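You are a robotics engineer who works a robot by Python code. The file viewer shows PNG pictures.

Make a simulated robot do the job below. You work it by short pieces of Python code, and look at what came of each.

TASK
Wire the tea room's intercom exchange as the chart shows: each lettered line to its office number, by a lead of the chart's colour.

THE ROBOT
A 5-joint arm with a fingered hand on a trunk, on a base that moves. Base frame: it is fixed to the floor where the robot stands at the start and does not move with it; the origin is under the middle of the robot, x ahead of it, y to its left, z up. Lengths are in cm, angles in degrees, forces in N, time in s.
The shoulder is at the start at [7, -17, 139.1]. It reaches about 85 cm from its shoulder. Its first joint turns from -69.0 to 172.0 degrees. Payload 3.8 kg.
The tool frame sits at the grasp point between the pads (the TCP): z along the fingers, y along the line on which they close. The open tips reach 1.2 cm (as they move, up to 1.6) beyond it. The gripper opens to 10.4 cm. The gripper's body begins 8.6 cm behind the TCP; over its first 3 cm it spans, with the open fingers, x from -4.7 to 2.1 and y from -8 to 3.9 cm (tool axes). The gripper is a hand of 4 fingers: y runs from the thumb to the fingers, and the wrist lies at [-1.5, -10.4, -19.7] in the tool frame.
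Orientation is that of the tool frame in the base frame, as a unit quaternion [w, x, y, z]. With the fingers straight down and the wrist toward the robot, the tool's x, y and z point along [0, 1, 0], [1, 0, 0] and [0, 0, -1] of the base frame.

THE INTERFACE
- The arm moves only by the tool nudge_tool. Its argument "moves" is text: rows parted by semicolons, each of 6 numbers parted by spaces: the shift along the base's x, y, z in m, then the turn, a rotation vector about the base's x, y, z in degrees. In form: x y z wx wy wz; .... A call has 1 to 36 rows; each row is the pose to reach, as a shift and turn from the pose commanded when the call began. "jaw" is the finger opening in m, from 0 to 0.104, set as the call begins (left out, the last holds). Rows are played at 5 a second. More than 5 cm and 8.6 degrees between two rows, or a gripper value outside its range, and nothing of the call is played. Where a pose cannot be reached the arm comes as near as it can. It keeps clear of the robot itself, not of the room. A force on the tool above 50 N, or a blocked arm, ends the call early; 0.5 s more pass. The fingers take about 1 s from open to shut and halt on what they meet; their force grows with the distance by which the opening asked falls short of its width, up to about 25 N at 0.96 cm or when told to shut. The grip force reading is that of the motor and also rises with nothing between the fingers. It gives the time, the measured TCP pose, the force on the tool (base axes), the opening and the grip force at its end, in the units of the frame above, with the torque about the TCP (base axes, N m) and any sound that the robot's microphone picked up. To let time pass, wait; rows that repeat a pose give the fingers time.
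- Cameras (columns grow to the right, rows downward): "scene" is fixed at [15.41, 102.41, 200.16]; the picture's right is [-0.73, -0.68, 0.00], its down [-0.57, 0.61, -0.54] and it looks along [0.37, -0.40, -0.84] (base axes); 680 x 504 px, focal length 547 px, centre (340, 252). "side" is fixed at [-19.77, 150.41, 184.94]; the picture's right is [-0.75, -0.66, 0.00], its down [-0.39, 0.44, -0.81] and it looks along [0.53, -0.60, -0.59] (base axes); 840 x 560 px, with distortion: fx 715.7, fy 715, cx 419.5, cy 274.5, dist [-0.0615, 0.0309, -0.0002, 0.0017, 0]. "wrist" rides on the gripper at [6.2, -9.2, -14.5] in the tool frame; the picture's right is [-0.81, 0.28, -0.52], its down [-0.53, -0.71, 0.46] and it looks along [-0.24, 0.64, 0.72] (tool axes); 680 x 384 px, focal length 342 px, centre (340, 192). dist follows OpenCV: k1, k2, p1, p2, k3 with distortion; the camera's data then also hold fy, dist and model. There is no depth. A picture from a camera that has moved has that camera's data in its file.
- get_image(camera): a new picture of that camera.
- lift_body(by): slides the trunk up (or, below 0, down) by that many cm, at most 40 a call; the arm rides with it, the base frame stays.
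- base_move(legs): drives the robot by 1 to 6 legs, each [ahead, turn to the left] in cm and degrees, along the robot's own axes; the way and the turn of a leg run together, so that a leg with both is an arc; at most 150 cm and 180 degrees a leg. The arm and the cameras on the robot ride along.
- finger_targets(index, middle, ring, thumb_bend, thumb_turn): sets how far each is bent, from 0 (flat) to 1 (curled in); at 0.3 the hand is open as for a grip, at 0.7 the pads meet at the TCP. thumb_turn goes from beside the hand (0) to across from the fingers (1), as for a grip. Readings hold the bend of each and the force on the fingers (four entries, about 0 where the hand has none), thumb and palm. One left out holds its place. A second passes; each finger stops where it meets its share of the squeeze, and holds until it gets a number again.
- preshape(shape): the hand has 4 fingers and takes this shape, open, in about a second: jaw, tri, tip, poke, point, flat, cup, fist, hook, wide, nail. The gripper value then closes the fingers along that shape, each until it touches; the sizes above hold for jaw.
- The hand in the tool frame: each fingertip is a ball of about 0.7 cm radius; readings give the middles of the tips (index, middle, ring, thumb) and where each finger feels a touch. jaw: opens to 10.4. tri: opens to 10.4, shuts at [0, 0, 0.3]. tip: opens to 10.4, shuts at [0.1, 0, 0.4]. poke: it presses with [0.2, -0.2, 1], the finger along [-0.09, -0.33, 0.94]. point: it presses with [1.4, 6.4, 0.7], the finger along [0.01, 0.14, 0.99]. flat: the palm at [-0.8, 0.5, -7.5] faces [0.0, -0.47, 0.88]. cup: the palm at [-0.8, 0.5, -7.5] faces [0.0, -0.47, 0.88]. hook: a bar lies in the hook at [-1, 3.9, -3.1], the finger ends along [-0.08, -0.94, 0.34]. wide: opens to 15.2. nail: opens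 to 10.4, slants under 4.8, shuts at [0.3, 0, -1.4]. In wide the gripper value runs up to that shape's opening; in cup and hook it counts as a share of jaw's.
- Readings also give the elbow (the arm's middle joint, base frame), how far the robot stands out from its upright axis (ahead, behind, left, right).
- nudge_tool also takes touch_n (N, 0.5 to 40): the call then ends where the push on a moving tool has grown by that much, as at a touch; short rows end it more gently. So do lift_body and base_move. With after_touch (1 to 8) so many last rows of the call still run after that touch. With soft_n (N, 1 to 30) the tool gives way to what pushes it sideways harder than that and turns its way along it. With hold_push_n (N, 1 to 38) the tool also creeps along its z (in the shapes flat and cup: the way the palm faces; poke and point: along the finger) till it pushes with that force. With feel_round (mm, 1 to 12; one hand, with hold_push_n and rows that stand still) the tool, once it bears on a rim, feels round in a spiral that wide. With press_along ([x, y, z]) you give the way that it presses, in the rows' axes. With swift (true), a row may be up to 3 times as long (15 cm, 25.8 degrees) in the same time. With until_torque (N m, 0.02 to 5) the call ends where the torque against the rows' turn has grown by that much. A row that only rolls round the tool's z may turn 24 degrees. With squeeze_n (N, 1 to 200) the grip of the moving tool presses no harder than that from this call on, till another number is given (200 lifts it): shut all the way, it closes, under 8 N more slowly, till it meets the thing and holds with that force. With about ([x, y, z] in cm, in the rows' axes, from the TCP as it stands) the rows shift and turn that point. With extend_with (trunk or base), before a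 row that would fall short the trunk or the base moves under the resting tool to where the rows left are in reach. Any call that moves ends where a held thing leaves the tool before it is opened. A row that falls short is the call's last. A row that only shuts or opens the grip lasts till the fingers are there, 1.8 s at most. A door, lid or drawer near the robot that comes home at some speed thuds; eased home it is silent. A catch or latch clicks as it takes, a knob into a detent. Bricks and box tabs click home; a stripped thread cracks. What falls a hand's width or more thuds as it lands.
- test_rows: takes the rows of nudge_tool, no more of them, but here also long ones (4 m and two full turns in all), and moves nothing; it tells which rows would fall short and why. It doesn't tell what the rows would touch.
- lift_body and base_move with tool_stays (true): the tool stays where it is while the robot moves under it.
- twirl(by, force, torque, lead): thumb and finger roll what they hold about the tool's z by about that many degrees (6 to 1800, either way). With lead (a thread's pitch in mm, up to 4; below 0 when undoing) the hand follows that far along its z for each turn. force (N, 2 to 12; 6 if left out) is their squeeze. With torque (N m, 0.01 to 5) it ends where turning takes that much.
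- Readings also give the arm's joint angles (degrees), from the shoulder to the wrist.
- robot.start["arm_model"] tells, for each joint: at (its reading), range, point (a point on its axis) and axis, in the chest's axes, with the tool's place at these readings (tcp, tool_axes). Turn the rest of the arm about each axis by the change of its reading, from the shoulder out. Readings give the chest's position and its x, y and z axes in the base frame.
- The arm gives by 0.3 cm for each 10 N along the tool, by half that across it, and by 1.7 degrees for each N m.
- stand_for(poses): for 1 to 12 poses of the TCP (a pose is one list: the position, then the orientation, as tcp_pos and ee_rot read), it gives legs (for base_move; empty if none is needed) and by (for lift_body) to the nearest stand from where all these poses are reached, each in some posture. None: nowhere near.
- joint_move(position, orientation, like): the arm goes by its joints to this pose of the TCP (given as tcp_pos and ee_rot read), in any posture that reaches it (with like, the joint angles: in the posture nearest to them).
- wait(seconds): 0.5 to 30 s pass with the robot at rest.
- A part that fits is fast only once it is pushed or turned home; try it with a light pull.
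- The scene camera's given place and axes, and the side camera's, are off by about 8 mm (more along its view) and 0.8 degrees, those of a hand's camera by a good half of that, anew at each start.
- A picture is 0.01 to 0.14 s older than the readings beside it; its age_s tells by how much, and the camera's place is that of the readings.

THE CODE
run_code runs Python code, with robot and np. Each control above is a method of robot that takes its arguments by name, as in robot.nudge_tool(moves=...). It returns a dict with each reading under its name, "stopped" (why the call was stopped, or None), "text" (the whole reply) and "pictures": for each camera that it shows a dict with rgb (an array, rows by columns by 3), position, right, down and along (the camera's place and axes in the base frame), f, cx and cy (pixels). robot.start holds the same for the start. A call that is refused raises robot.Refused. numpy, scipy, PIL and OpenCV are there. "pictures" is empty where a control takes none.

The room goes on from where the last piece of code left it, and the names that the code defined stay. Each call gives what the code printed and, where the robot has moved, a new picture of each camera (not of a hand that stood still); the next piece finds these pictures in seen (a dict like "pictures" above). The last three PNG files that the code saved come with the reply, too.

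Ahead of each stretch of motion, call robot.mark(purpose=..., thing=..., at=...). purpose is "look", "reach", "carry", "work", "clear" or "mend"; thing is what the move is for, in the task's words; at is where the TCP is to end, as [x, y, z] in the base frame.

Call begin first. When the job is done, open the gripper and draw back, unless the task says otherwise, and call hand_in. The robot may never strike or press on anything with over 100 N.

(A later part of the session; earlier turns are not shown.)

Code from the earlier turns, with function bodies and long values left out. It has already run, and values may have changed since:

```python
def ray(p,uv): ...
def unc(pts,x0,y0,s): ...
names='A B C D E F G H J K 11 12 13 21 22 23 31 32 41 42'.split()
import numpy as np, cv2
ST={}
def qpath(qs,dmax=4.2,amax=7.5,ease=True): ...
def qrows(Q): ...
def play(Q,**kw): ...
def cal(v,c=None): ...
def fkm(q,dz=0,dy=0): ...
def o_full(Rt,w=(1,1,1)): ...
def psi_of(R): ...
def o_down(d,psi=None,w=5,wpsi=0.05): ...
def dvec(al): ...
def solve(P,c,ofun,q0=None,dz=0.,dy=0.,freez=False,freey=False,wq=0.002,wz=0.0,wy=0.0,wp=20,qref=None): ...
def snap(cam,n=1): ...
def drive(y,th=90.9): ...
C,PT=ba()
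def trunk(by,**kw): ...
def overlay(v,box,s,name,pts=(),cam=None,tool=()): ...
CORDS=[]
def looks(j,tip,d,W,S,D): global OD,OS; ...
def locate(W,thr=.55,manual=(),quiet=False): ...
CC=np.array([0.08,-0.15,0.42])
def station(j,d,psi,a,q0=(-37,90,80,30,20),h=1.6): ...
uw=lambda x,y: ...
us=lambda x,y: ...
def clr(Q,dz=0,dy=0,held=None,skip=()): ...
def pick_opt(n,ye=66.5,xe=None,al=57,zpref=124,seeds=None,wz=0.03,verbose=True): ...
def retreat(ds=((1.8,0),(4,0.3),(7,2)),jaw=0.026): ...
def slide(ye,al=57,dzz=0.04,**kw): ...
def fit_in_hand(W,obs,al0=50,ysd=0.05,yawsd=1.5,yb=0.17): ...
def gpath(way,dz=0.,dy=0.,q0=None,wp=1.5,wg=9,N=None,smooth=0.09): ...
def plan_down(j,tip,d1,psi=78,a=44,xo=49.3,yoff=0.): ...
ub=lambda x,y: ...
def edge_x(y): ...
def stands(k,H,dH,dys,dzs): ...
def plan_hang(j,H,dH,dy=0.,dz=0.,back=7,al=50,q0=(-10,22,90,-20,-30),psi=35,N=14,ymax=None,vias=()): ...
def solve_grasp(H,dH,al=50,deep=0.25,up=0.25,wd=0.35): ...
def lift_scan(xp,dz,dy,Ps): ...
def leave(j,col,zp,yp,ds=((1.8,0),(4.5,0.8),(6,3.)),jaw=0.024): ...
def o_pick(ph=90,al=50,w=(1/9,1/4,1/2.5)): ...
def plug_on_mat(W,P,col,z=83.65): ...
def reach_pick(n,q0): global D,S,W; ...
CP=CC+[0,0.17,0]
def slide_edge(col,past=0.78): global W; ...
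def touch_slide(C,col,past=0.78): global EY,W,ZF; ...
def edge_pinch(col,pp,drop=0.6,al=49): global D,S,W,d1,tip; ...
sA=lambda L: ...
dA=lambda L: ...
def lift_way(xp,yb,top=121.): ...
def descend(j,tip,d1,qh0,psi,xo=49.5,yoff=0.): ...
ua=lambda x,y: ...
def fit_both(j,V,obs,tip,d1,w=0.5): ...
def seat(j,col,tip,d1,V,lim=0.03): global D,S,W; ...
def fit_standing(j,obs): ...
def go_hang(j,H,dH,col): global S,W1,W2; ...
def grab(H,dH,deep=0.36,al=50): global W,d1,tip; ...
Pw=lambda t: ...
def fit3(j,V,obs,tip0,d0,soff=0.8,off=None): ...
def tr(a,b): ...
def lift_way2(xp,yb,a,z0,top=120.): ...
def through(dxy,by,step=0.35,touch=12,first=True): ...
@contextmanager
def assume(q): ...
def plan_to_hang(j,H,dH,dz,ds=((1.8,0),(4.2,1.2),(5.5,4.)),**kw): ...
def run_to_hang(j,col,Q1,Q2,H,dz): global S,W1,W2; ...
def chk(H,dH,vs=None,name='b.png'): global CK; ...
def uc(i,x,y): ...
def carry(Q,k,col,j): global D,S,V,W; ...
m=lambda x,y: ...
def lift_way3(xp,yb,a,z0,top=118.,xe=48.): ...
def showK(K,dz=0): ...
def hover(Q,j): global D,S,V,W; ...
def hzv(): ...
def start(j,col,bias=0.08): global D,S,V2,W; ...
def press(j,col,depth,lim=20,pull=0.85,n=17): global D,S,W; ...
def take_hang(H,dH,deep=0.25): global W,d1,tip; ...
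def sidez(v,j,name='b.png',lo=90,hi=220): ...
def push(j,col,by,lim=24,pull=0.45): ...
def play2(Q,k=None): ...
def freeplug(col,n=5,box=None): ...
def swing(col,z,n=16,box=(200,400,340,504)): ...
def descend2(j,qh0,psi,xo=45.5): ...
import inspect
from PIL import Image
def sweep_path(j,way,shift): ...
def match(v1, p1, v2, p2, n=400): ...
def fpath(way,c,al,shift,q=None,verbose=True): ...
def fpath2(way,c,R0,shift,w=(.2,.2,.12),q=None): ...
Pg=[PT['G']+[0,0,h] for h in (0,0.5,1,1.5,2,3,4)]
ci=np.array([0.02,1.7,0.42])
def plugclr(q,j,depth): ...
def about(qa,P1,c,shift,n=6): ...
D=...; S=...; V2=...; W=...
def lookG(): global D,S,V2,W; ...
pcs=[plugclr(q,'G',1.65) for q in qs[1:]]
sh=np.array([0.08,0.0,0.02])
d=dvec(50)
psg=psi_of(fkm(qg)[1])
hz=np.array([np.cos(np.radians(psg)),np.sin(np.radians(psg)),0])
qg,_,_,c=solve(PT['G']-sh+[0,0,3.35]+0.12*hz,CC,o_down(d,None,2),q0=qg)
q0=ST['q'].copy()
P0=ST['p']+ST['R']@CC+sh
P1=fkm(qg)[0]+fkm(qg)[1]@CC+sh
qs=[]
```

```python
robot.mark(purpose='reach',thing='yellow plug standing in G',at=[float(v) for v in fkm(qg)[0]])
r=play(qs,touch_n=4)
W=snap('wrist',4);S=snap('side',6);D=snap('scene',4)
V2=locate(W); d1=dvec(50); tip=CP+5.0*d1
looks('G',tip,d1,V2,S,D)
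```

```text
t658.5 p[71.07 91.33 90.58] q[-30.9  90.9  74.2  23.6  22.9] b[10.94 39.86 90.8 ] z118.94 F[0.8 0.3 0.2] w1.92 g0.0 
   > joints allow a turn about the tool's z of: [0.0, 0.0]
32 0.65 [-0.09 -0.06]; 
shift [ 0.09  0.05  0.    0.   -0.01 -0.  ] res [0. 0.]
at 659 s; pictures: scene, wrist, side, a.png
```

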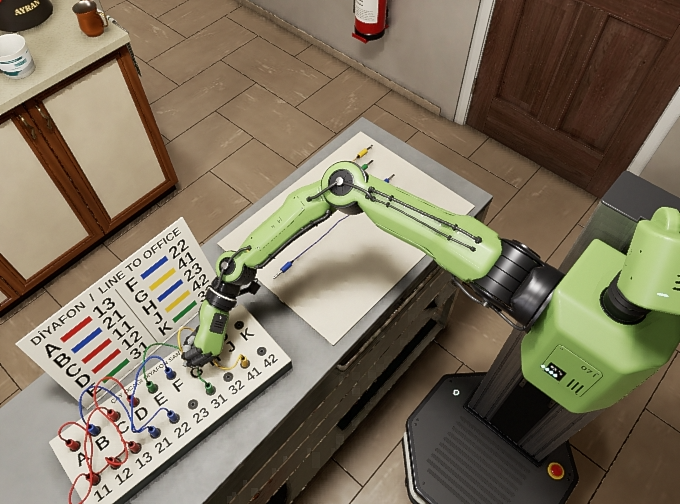

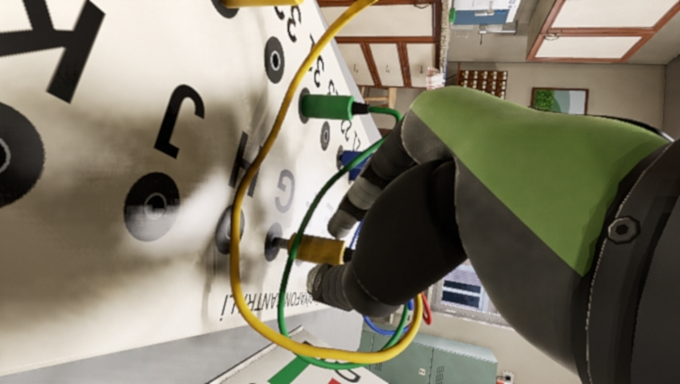

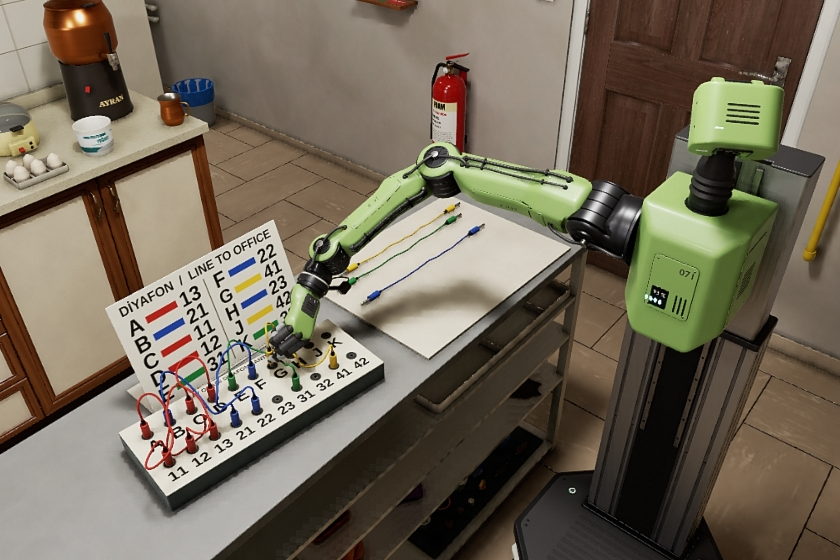

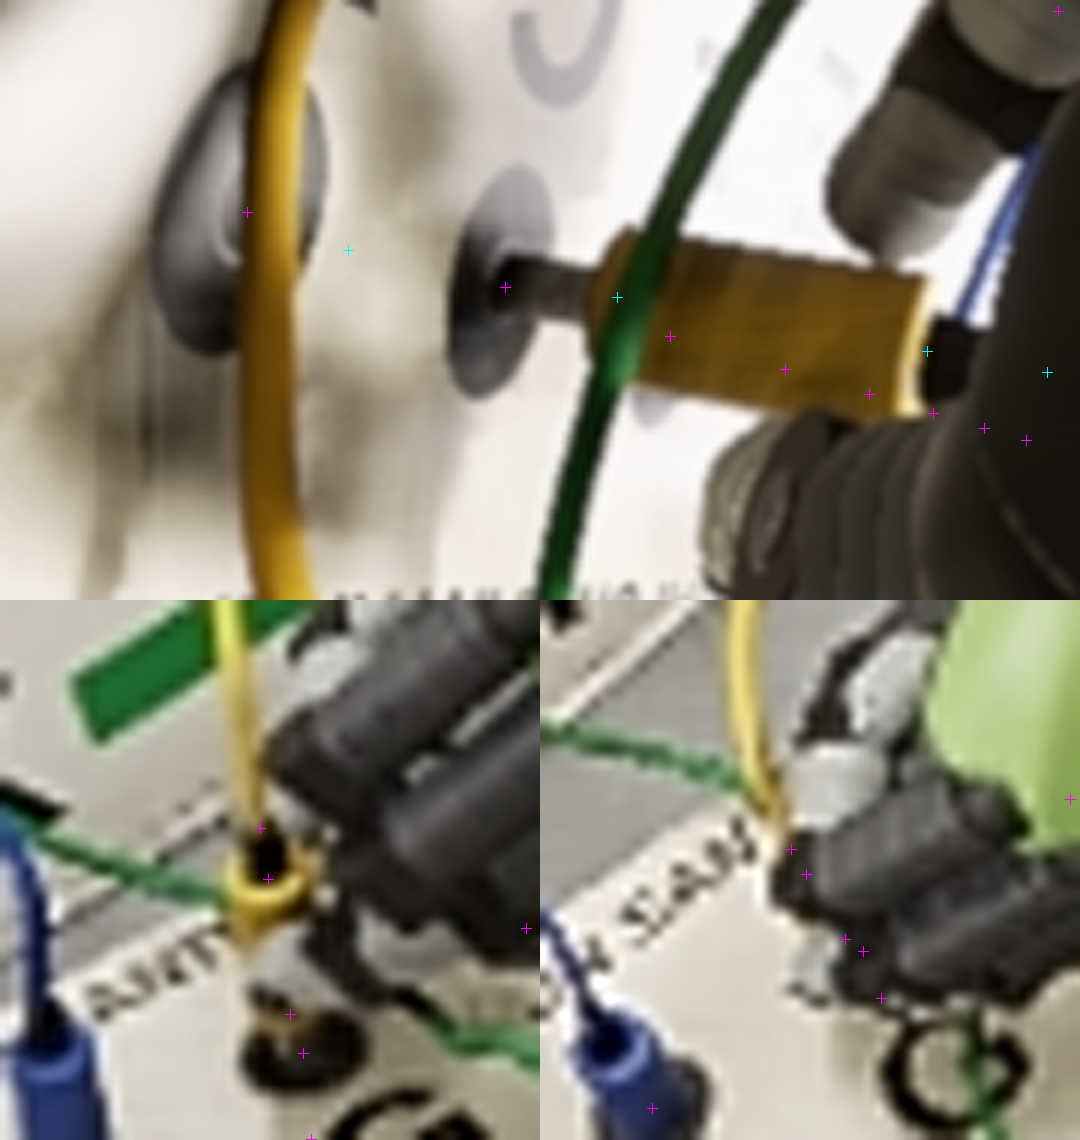

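```python
robot.mark(purpose='work',thing='yellow plug into jack G',at=[float(v) for v in ST['p']-[0,0,1.2]])
ok=press('G','yellow',1.65,lim=19,pull=0.5)
```

```text
t660.0 p[71.03 91.28 90.75] q[-30.9  90.9  74.2  23.7  23. ] b[10.94 39.86 90.8 ] z118.94 F[-1.6  0.2  0.4] w0.61 g16.8 
   > mean force: [-0.53, 0.39, 0.23]
   > touch: [[0.04, 0.63, 0.48], -, -, [0.03, -0.94, 0.34]]
   > joints allow a turn about the tool's z of: [0.0, 0.0]
offset 0.14444041038675742
at 660 s; pictures: scene, wrist, side, a.png
```

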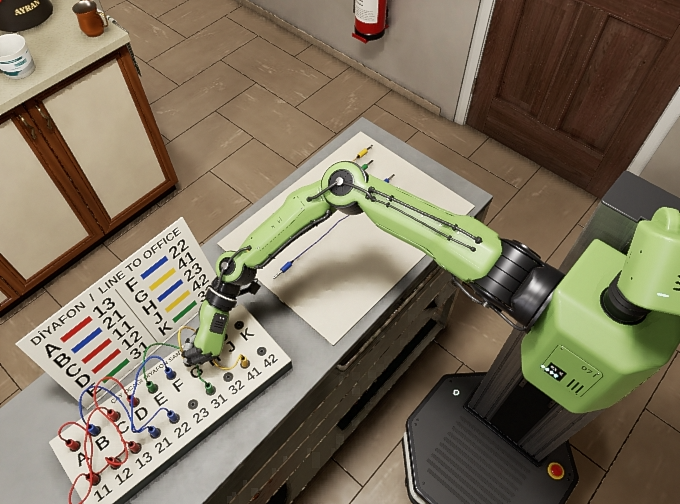

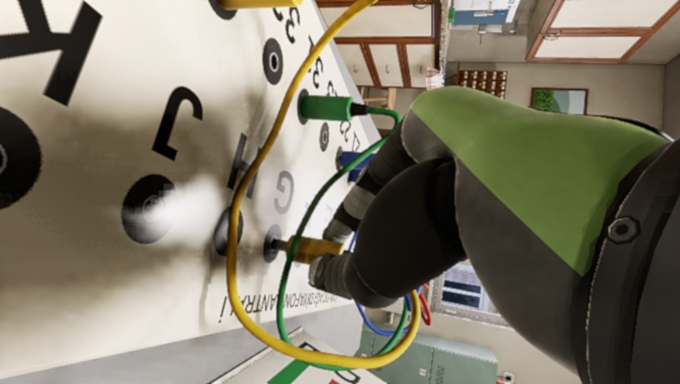

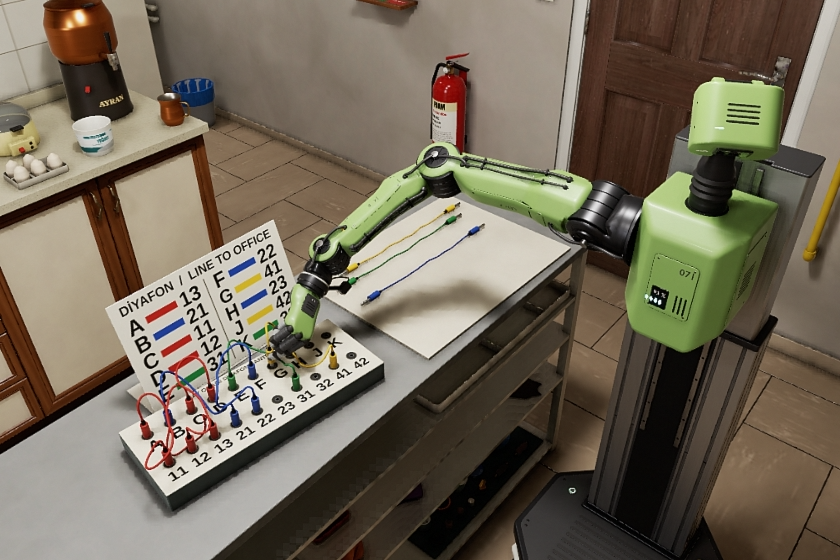

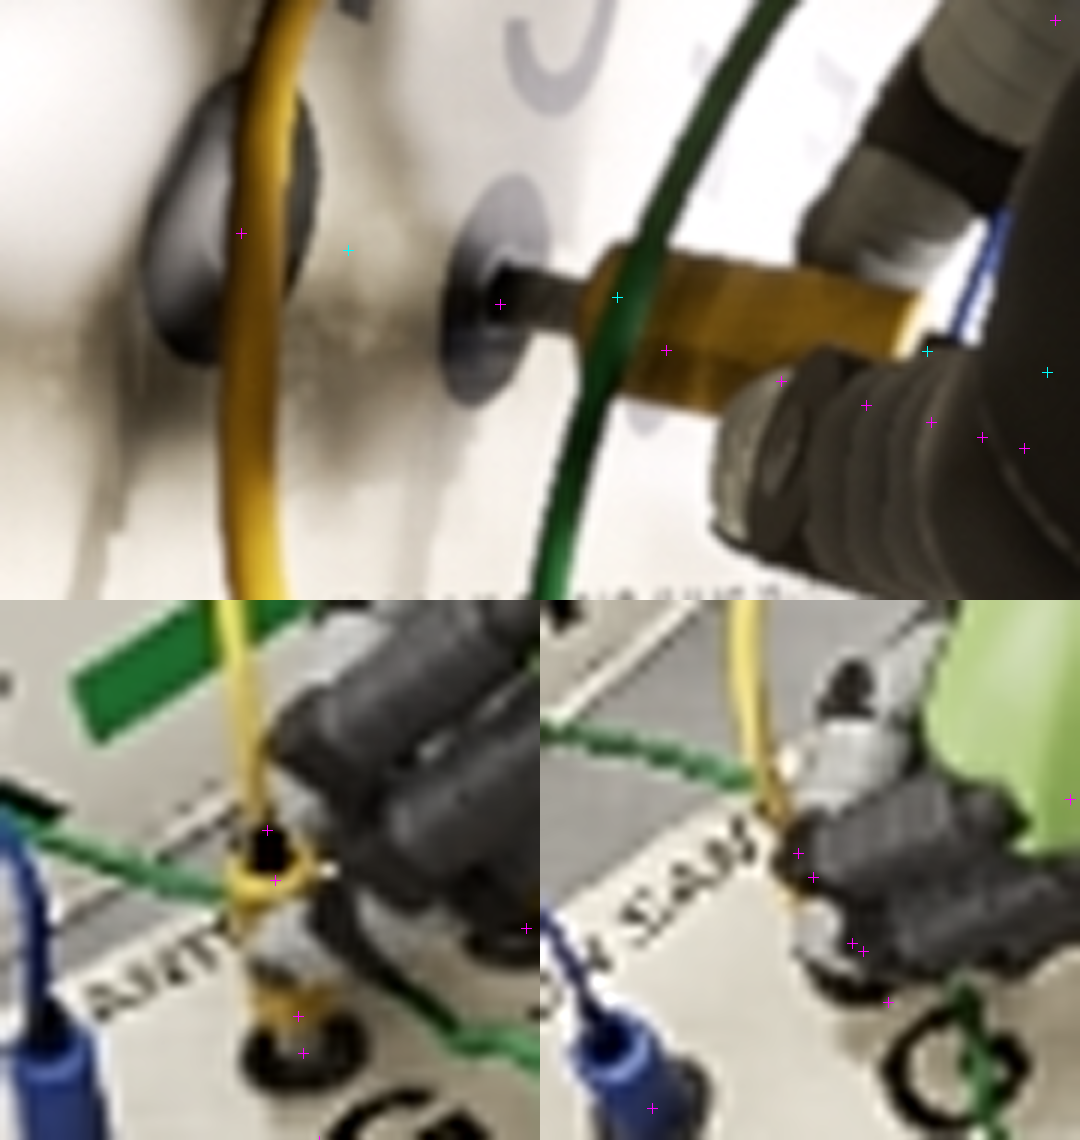

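```python
print(ST['tips'][[0,3]],ST['touch'])
t_,d_=fit_in_hand(W,[(None,uw(545,300),0.4),(2.85,uw(605,320),0.8),(None,uw(700,333),0.5),(5.85,uw(915,362),1.0)],al0=50)
T,dT=fit_standing('G',[(V2,None,uw(560,290),0.5),(V2,2.85,uw(612,305),0.8),(V2,5.85,uw(920,347),0.5),(S,5.85,us(270,866),0.5)])
mid=ST['p']+ST['R']@((ST['tips'][0]+ST['tips'][3])/2)+V2['shift'][:3]
ax=T+dT*((mid-T)@dT); print('axis - tips mid, along heading %.2f across %.2f'%((ax-mid)@hzv(),(ax-mid)@ST['R'][:,1]))
```

```text
[[ 0.1   0.94  0.47]
 [ 0.05 -1.42  0.26]] [[0.04, 0.63, 0.48], None, None, [0.03, -0.94, 0.34]]
alpha 50.2 yaw -0.0 along 0.80 offset 0.21 y -0.00 ct [ 0.08 -0.07  0.36] res [ 1.   0.3 -1.4 -0.9 -0.2  1.1 -0.  -0. ]
depth 1.79 lean deg [-1.15 -0.34] [ 0.6 -0.6 -1.1  0.7  0.5  1.2  1.3 -0.   0.2]
axis - tips mid, along heading -0.01 across 0.09
at 660 s; pictures: none, as the robot has not moved
```

```python
ok=push('G','yellow',1.85,lim=19,pull=0.5)
W=snap('wrist',2);S=snap('side',4);D=snap('scene',4)
looks('G',tip,d1,W,S,D)
```

```text
t661.7 p[71.04 91.34 89.29] q[-30.7  91.1  74.2  23.7  23.1] b[10.94 39.86 90.8 ] z117.10 F[-0.2 -1.1 12. ] w0.55 g16.7 
   > touch: [[0.08, 0.63, 0.56], -, -, [-0.21, -0.96, 0.27]]
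   > heard: snap
t663.0 p[71.24 91.41 89.68] q[-31.   90.9  74.1  23.8  23.1] b[10.94 39.87 90.8 ] z118.15 F[-2.5  1.8 -0.5] w0.62 g16.8 
   > touch: [[0.12, 0.54, 0.52], -, -, [0.07, -0.91, 0.31]]
pull 0.5 N
at 663 s; pictures: scene, wrist, side, a.png
```

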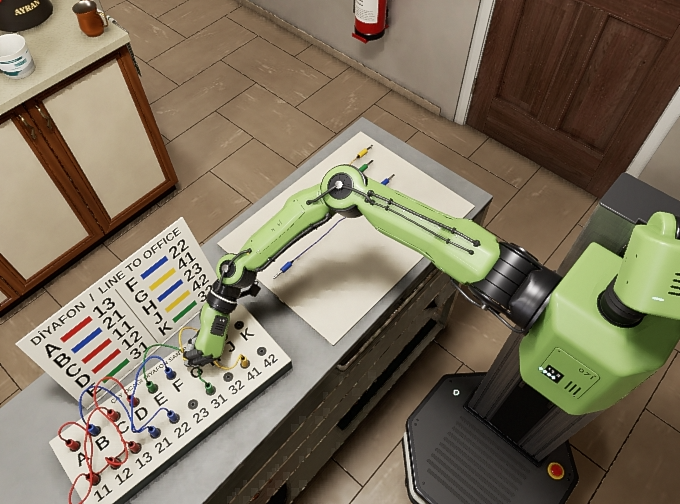

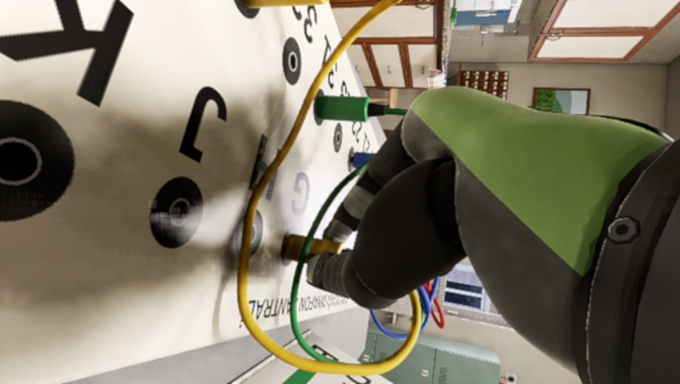

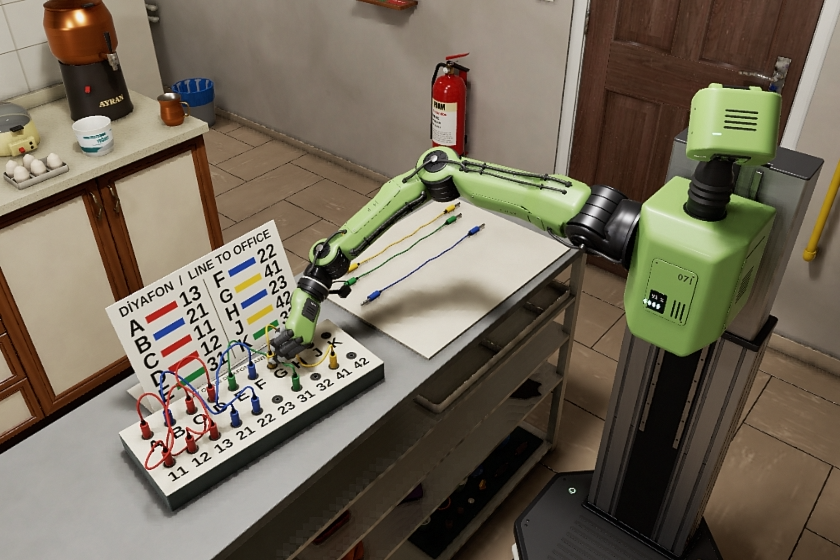

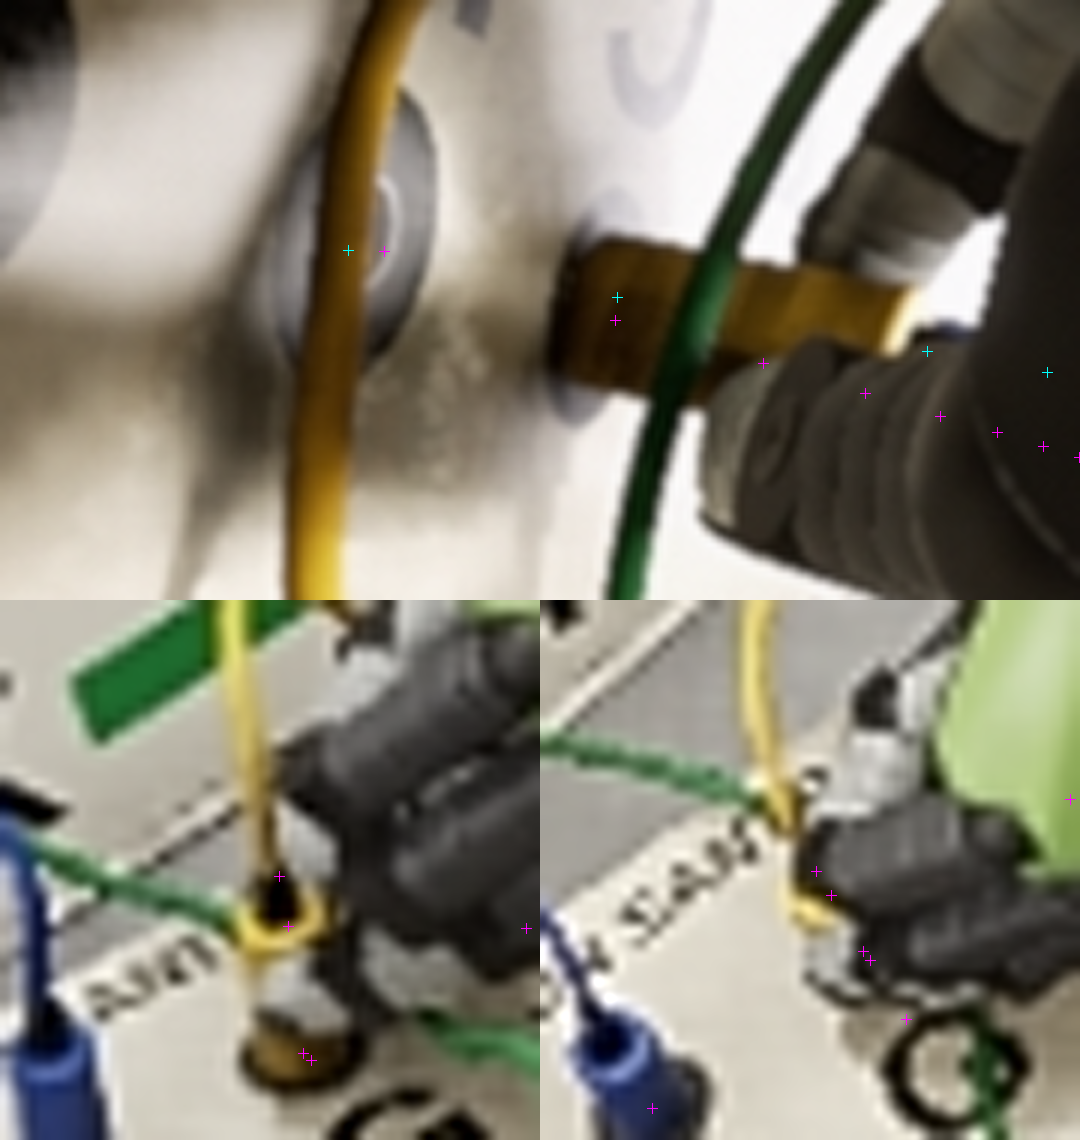

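```python
r=trunk(0.25,touch_n=3.5); print('pull',ST['F'])
W=snap('wrist',4);S=snap('side',8);D=snap('scene',8)
V=locate(W,manual=[('J',np.array([176.,212.])),('32',np.array([291.,61.]))]) if False else locate(W,thr=0.5)
a=overlay(S,(245,305,355,395),8,None,pts=[PT[n] for n in ('H','J','32')]); b=overlay(D,(160,300,270,390),8,None,pts=[PT[n] for n in ('H','J','32')])
Image.fromarray(np.hstack([a,b])).save('a.png')
Image.fromarray(overlay(V,(130,0,450,384),4,None,pts=[PT[n] for n in names])).save('b.png')
```

```text
t663.9 p[71.24 91.37 89.71] q[-31.   90.8  74.3  23.5  22.9] b[10.94 39.86 90.8 ] z118.26 F[-1.  -0.1  0.2] w0.57 g15.9 STOP: the force on the tool changed by as much as was asked; the commanded pose is now the measured one
   > touch: [[0.12, 0.63, 0.49], -, -, [0.09, -0.82, 0.41]]
   > stopped: the force on the tool changed by as much as was asked; the commanded pose is now the measured one
pull [-1.  -0.1  0.2]
J 0.55 [-0.11 -0.13]; 32 0.61 [-0.  -0.2]; 
shift [ 0.11  0.03  0.09 -0.02  0.04  0.04] res [-0.   0.1  0.1 -0.1]
at 664 s; pictures: scene, wrist, side, a.png, b.png
```

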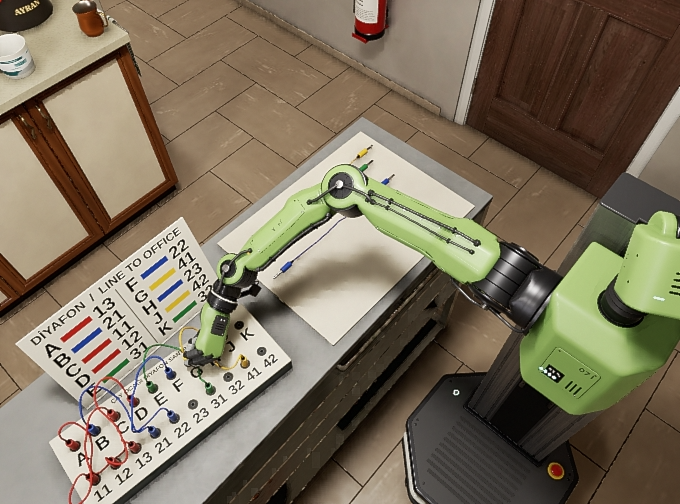

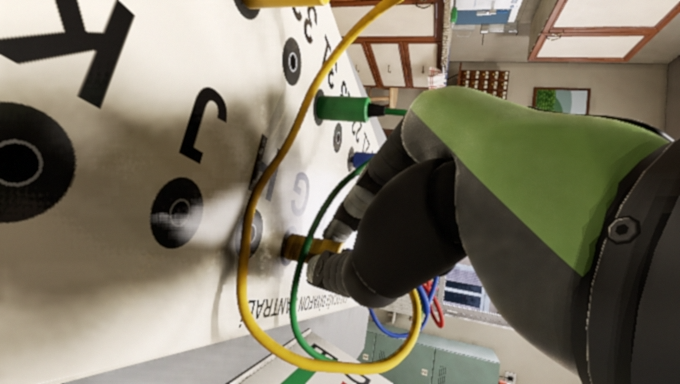

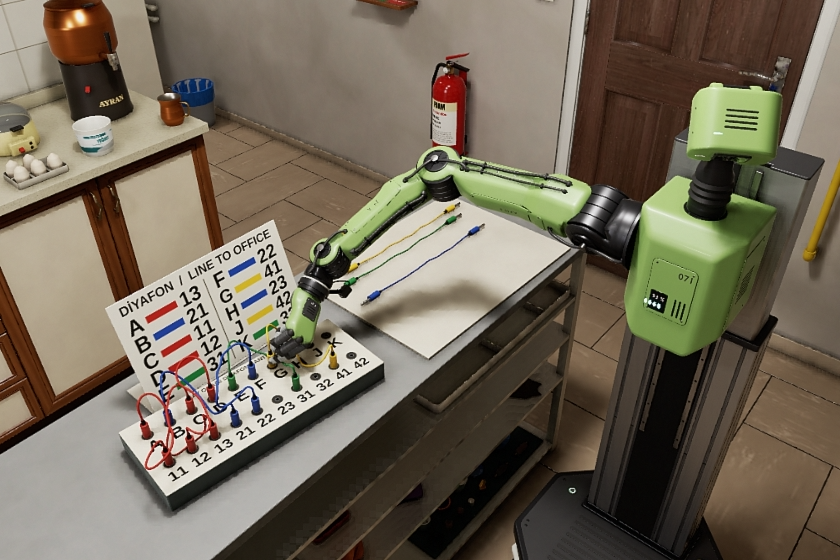

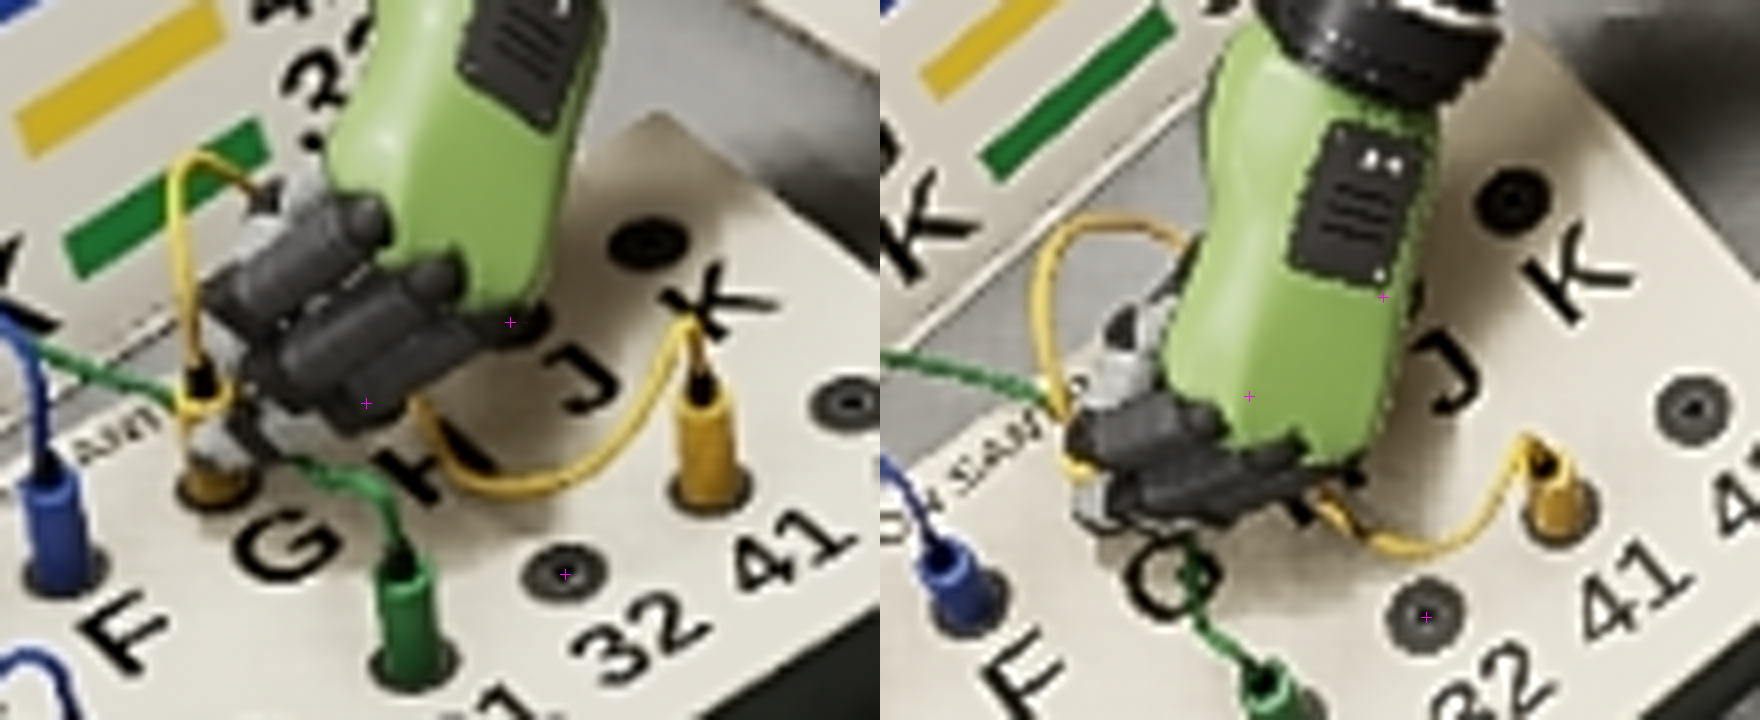

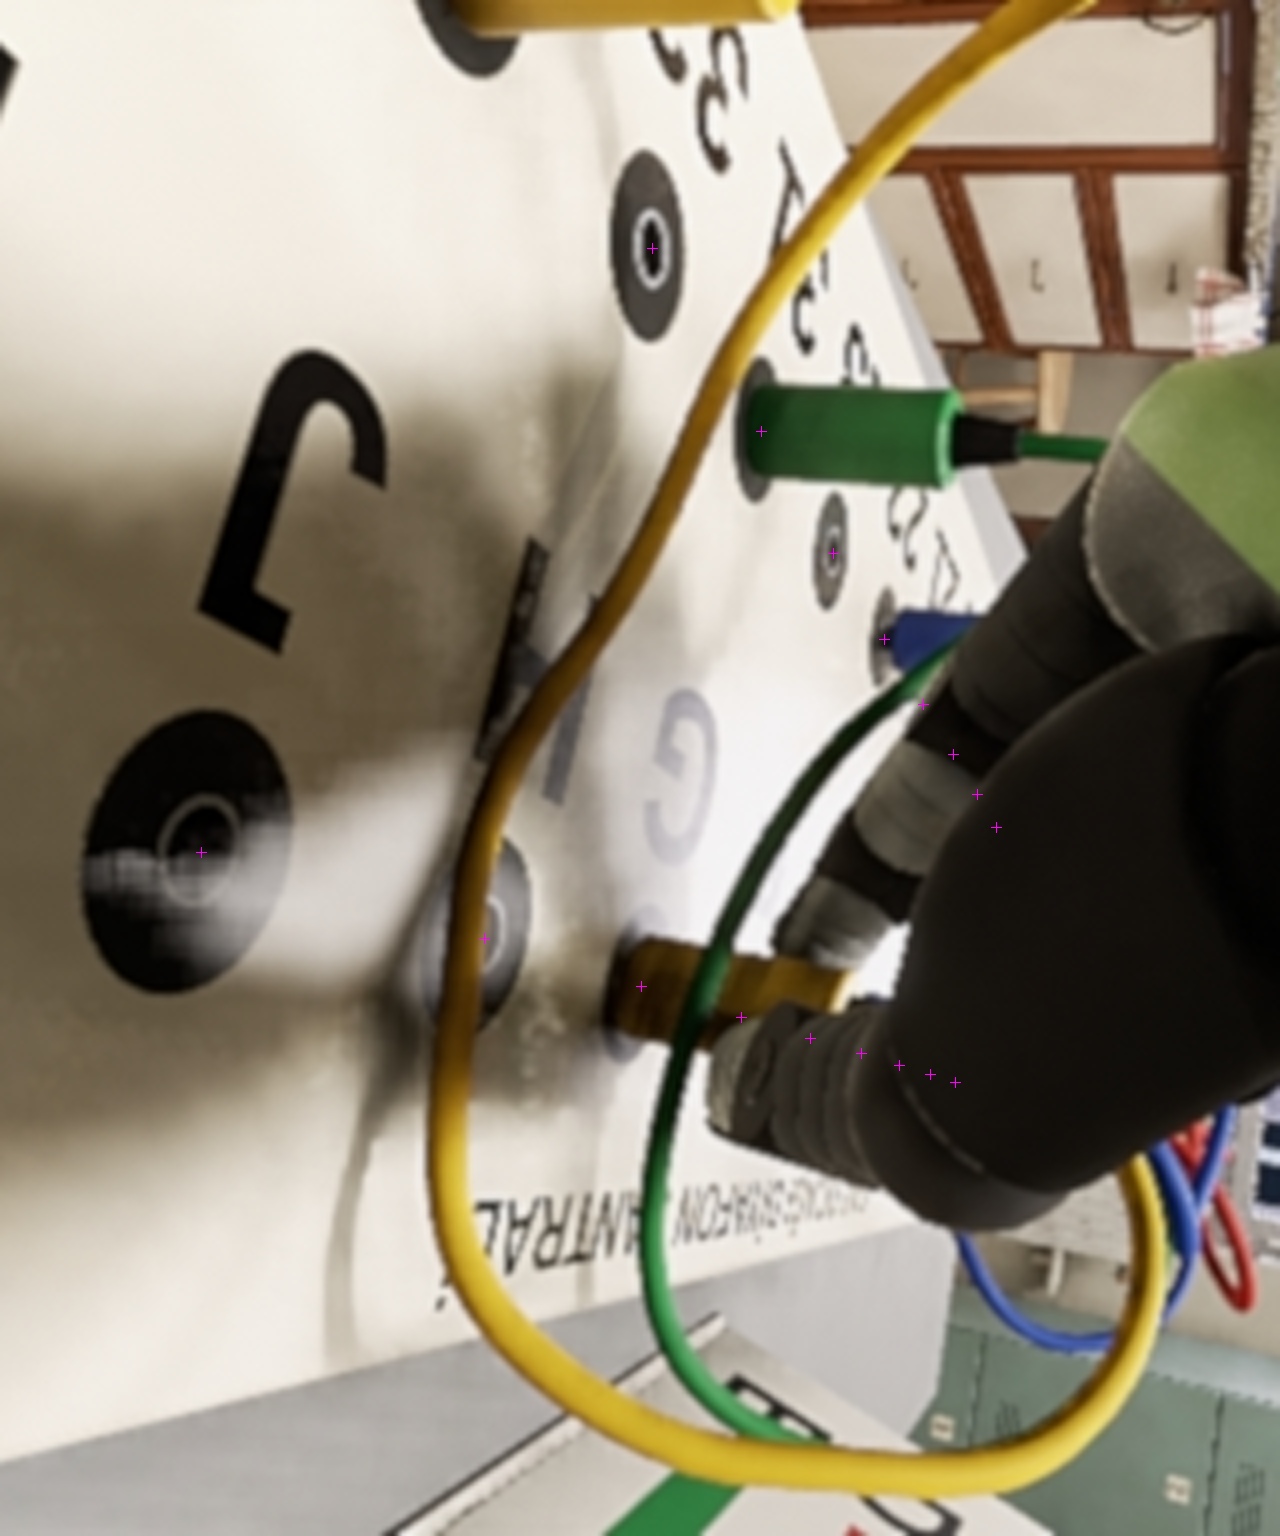

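```python
yv=unc([(1050,0),(950,80),(860,170),(780,280),(720,380),(670,490),(610,610),(540,700),(495,790),(470,880),(455,1000),(447,1130),(455,1240),(500,1340),(580,1410),(700,1460),(850,1470),(980,1475),(1070,1430),(1130,1340),(1150,1240),(1135,1160)],130,0,4)
ys=unc([(690,325),(660,370),(620,440),(575,475),(520,487),(470,478),(440,445),(415,400),(395,360)],245,305,8)
yd=unc([(x-880,y) for x,y in [(1528,440),(1500,485),(1465,535),(1420,552),(1370,540),(1315,495)]],160,300,8)
A1=match(cal(V),yv[:11],cal(S),ys,300); print(np.round(A1,2))
yd2=unc([(x-880,y) for x,y in [(1230,280),(1190,245),(1140,222),(1085,222),(1050,250),(1040,310),(1048,380),(1065,420)]],160,300,8)
A2=match(cal(V),yv[12:],cal(D),yd2,300); print(np.round(A2,2))
for u in yv[8:14]:
    c=cal(V); o=np.array(c['position']); d=ray(c,u); d=np.ravel(d[-1] if isinstance(d,tuple) else d)
    print([np.round(o+d*(y-o[1])/d[1],2).tolist() for y in (85,85.5,86,86.5,87)])
```

```text
[[ 61.8   84.82  92.21   0.01  38.  ]
 [ 61.99  85.64  91.16   0.01  74.  ]
 [ 62.49  86.36  90.13   0.03 108.  ]
 [ 63.41  86.95  89.21   0.07 140.  ]
 [ 64.45  87.32  88.55   0.02 166.  ]
 [ 65.7   87.51  88.09   0.06 192.  ]
 [ 67.21  87.31  87.73   0.04 220.  ]
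 [ 68.41  86.84  87.35   0.06 238.  ]
 [ 69.48  86.4   87.28   0.05 258.  ]
 [ 70.43  86.05  87.38   0.08 278.  ]
 [ 71.48  85.71  87.56   0.82 298.  ]]
[[ 75.12  90.7   85.46   0.03 298.  ]
 [ 76.05  90.25  86.58   0.04 258.  ]
 [ 76.4   89.69  88.05   0.04 224.  ]
 [ 76.36  89.1   89.82   0.02 192.  ]
 [ 75.23  86.79  91.99   0.03 102.  ]
 [ 75.3   87.75  93.07   0.02 134.  ]
 [ 74.9   88.44  93.82   0.02 152.  ]
 [ 74.13  89.41  94.26   0.04 184.  ]
 [ 72.6   86.46  94.4    0.05  60.  ]
 [ 71.93  86.22  94.2    0.06  38.  ]]
[[69.58, 85.0, 88.08], [69.54, 85.5, 87.79], [69.5, 86.0, 87.5], [69.46, 86.5, 87.21], [69.42, 87.0, 86.92]]
[[70.44, 85.0, 88.0], [70.44, 85.5, 87.71], [70.43, 86.0, 87.41], [70.43, 86.5, 87.12], [70.43, 87.0, 86.83]]
[[71.53, 85.0, 88.08], [71.58, 85.5, 87.79], [71.62, 86.0, 87.5], [71.67, 86.5, 87.21], [71.71, 87.0, 86.92]]
[[72.67, 85.0, 88.25], [72.77, 85.5, 87.97], [72.86, 86.0, 87.69], [72.96, 86.5, 87.41], [73.05, 87.0, 87.12]]
[[73.58, 85.0, 88.54], [73.72, 85.5, 88.27], [73.85, 86.0, 88.0], [73.99, 86.5, 87.73], [74.12, 87.0, 87.46]]
[[74.3, 85.0, 89.14], [74.47, 85.5, 88.9], [74.63, 86.0, 88.65], [74.8, 86.5, 88.41], [74.97, 87.0, 88.17]]
at 664 s; pictures: none, as the robot has not moved
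```

```python
def polyline(P,step=0.4):
    P=np.array(P,float); s=np.r_[0,np.cumsum(np.linalg.norm(np.diff(P,axis=0),axis=1))]; t=np.arange(0,s[-1],step)
    return np.array([np.interp(t,s,P[:,i]) for i in range(3)]).T
cy=polyline([(62.1,83.4,91.2),(62,83.6,92.8),(61.8,84.8,92.2),(62,85.6,91.2),(62.5,86.4,90.1),(63.4,87,89.2),(64.5,87.3,88.55),(65.7,87.5,88.1),(67.2,87.3,87.7),(68.4,86.8,87.35),(70.4,86.05,87.4),(72.7,85.5,88),(74.3,85.3,89),(75.3,85.9,90.6),(75.3,86.8,92),(75.3,87.75,93.1),(74.9,88.45,93.8),(74.1,89.4,94.3),(72.8,90.6,93.9),(71.8,91.3,92.6),(71.5,91.44,91.2)])
CORDS.append(cy)
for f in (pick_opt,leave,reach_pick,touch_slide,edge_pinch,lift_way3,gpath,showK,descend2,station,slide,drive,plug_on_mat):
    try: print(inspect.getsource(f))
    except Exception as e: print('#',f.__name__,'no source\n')
```

```text
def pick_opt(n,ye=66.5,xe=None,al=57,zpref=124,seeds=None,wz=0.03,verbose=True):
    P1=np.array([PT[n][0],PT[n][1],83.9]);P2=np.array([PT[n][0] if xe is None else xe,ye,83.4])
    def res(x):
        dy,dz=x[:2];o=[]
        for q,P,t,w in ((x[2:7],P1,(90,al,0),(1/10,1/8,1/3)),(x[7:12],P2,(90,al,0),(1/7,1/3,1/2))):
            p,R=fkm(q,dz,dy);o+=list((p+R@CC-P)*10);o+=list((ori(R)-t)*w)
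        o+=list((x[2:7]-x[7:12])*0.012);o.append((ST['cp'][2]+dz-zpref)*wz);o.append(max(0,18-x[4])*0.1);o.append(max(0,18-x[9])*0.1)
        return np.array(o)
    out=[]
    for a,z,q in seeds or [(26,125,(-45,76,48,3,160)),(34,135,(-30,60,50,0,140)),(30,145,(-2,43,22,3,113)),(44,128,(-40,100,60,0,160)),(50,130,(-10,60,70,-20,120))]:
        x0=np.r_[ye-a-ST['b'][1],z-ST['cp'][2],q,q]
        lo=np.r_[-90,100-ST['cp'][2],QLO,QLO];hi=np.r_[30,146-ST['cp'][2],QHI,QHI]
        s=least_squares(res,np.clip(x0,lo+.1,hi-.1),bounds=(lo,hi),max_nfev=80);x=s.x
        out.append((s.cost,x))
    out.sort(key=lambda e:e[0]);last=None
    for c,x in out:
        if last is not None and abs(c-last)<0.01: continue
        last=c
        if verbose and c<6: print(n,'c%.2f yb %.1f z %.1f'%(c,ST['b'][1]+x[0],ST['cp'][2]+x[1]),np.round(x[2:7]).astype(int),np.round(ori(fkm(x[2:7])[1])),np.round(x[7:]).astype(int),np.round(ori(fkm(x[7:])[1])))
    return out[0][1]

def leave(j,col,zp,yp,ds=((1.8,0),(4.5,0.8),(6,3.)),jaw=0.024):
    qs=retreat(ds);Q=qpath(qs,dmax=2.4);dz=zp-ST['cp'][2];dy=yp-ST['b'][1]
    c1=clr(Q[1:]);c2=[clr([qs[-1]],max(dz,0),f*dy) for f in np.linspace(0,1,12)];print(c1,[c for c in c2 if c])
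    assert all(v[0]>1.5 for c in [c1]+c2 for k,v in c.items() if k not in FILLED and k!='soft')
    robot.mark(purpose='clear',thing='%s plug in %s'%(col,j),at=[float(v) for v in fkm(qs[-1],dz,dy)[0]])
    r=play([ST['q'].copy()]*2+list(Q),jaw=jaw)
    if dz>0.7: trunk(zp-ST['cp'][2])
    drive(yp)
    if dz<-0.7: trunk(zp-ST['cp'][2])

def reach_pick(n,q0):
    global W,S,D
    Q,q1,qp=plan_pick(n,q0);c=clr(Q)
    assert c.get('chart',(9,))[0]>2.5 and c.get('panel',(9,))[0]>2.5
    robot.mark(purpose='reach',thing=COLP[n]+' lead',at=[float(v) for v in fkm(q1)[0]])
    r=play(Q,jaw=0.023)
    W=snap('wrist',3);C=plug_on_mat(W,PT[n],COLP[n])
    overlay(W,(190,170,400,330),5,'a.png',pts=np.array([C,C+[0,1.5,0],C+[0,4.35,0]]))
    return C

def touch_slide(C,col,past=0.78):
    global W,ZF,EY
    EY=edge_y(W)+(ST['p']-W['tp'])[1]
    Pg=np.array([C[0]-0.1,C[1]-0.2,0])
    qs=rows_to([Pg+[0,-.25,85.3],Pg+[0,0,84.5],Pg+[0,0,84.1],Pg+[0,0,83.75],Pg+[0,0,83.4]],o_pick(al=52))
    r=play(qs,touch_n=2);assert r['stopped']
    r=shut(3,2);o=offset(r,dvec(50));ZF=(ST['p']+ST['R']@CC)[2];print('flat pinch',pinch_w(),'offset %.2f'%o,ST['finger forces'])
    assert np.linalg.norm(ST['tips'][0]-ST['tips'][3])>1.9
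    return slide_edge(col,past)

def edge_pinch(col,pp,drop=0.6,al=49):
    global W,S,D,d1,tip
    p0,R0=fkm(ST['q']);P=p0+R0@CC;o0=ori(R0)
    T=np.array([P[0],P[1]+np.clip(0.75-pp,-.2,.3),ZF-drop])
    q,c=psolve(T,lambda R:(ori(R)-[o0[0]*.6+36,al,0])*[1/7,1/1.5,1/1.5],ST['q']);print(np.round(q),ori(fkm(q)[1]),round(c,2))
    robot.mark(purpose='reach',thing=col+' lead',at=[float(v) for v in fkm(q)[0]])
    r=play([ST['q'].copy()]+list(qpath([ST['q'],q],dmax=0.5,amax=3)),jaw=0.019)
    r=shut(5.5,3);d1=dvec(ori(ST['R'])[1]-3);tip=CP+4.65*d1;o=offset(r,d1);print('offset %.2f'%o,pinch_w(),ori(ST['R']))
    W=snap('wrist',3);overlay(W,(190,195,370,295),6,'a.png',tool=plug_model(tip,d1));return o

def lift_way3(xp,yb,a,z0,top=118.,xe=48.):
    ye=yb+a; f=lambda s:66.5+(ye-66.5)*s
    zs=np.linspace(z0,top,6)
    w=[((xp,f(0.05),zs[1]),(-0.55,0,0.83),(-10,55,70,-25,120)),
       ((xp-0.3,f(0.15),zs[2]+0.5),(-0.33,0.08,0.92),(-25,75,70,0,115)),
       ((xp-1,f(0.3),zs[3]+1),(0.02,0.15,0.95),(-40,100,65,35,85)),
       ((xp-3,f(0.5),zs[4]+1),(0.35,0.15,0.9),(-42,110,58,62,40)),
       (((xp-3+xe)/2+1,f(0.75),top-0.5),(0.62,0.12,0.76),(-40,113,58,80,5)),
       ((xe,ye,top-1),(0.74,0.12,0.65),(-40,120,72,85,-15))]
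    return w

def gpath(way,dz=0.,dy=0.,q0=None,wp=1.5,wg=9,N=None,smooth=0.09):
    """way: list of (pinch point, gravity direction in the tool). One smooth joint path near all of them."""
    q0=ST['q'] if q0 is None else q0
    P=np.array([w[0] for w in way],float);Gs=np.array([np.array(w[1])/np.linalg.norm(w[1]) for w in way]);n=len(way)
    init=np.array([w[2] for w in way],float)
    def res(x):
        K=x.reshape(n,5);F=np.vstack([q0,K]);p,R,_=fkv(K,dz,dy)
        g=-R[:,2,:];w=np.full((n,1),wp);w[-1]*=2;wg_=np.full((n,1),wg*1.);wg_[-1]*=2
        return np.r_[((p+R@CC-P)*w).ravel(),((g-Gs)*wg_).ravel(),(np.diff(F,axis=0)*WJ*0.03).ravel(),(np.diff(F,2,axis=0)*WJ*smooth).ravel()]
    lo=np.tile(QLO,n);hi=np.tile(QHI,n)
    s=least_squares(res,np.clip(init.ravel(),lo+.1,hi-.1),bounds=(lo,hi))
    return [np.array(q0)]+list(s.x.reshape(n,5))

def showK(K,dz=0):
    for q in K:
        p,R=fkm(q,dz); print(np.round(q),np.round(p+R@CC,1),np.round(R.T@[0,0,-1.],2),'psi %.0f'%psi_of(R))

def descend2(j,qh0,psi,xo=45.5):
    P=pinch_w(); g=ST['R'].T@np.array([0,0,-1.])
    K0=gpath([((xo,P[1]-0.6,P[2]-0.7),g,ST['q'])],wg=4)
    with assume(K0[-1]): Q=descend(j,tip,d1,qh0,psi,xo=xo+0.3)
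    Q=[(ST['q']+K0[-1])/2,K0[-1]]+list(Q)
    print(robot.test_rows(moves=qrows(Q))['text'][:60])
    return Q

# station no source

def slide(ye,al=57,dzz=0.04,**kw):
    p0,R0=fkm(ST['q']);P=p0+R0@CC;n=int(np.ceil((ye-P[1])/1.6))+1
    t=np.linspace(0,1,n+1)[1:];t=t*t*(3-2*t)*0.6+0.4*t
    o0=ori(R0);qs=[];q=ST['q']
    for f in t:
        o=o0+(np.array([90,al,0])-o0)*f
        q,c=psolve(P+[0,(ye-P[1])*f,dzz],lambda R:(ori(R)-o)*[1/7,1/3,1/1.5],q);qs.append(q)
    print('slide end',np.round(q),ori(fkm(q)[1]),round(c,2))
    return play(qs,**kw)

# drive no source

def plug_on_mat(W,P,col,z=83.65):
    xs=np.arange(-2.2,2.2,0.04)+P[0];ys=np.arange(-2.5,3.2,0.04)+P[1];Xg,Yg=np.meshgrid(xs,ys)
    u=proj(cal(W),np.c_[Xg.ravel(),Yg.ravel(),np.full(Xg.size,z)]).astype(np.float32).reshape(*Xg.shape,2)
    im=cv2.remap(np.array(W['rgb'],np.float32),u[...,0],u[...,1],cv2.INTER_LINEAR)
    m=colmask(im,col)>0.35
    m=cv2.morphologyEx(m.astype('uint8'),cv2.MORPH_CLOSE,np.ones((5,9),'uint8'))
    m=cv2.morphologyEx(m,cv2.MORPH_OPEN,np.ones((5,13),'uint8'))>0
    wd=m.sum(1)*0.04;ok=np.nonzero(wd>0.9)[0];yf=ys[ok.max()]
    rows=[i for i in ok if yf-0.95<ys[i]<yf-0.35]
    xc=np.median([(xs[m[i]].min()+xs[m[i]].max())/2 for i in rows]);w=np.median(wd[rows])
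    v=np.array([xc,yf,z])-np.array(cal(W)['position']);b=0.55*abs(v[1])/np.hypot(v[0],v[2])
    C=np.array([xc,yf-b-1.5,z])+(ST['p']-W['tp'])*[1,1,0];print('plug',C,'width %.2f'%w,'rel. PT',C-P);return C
at 664 s; pictures: none, as the robot has not moved
```

```python
XP=pick_opt('p4',al=50,zpref=126,wz=0.3)
yp=ST['b'][1]+XP[0]; zp=ST['cp'][2]+XP[1]; print(yp,zp)
qs=retreat(((1.8,0.3),(4.0,1.8),(5.5,5.)))
for q in qs:
    p,R=fkm(q); print(np.round(q),np.round(p+R@CC,1),'psi %.0f'%psi_of(R),clr([q]))
print([clr([qs[-1]],max(zp-ST['cp'][2],0),f*(yp-ST['b'][1])) for f in np.linspace(0,1,6)])
for a in (40,43,45):
    qh0,zh,_,c=station('23',dvec(50),80,a); print(a,np.round(qh0),round(zh+4.8,1),c)
```

```text
p4 c0.49 yb 4.1 z 126.6 [ 11  46  62 -42 115] [84. 47.  1.] [ 39  38  27 -27  92] [89. 50.  0.]
p4 c0.55 yb 5.9 z 126.9 [  6  48  66 -41 120] [85. 46.  1.] [ 31  40  38 -33  98] [88. 50.  0.]
4.07546768882203 126.57478826879536
[-31.  91.  74.  24.  23.] [71.5 91.5 89.4] psi 56 {'panel': (2.7, 0, 4), 'G': (0.2, 0, 1), 'soft': (-0.3, 0, 2)}
[-32.  93.  68.  40.  20.] [70.7 90.4 90.8] psi 68 {'G': (0.4, 0, 1), 'soft': (0.3, 0, 0)}
[-32.  95.  61.  57.  17.] [69.8 89.  93.8] psi 80 {'soft': (1.2, 0, 1)}
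[-31.  98.  55.  71.  17.] [69.1 88.  97.9] psi 90 {'soft': (3.9, 0, 1)}
[{}, {}, {}, {}, {}, {}]
40 [-42.  78.  74.  45.  -6.] 134.3 0.002156319494345935
43 [-40.  82.  75.  43.  -1.] 131.6 0.0014672840604291408
45 [-38.  85.  75.  43.   2.] 129.5 0.0010892264484428477
at 664 s; pictures: none, as the robot has not moved
```

```python
leave('G','yellow',zp,yp,ds=((1.8,0.3),(4.0,1.8),(5.5,5.)))
S=snap('side',8);D=snap('scene',8)
a=overlay(S,(245,305,355,395),8,None,pts=[PT[n] for n in ('H','J','32')]); b=overlay(D,(160,300,270,390),8,None,pts=[PT[n] for n in ('H','J','32')])
Image.fromarray(np.hstack([a,b])).save('b.png')
C=reach_pick('p4',XP[2:7])
```

```text
{'panel': (3.7, 0, 4), 'G': (0.3, 0, 1), 'soft': (-0.1, 0, 0)} []
t667.2 p[68.73 87.52 98.21] q[-31.3  97.8  55.6  70.4  16.3] b[10.94 39.86 90.8 ] z118.52 F[-0.5  0.9 -0.1] w2.50 g0.0 
   > joints allow a turn about the tool's z of: [10.0, -10.0]
t668.8 p[ 68.82  87.57 106.18] q[-31.2  97.9  55.5  70.5  16.4] b[10.94 39.86 90.8 ] z126.41 F[-0.4 -0.3 -0.8] w2.50 g0.0 
t671.4 p[ 69.89  51.55 106.23] q[-31.2  97.9  55.5  70.5  16.5] b[11.1   4.87 89.9 ] z126.34 F[-0.3 -0.7 -0.5] w2.50 g0.0 
grasp [ 12.  45.  64. -46. 114.] [82.81 49.15  0.96] 0.42 pre [ 10.  47.  70. -53. 118.] [80.   48.63  1.4 ] 0.83 {'table': (1.6, 0, 9), 'mat': (1.2, 0, 9)}
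24 {'table': (3.9, 23, 9), 'mat': (3.5, 23, 9)}
t677.3 p[75.29 57.56 86.68] q[  9.5  47.6  70.8 -52.6 117.9] b[11.1   4.87 89.9 ] z126.10 F[ 0.1 -0.7 -0.5] w2.39 g0.0 
   > joints allow a turn about the tool's z of: [0.0, 0.0]
plug [75.26 58.75 83.65] width 1.60 rel. PT [ 0.18  0.05 -0.29]
at 677 s; pictures: scene, wrist, side, b.png, a.png
```

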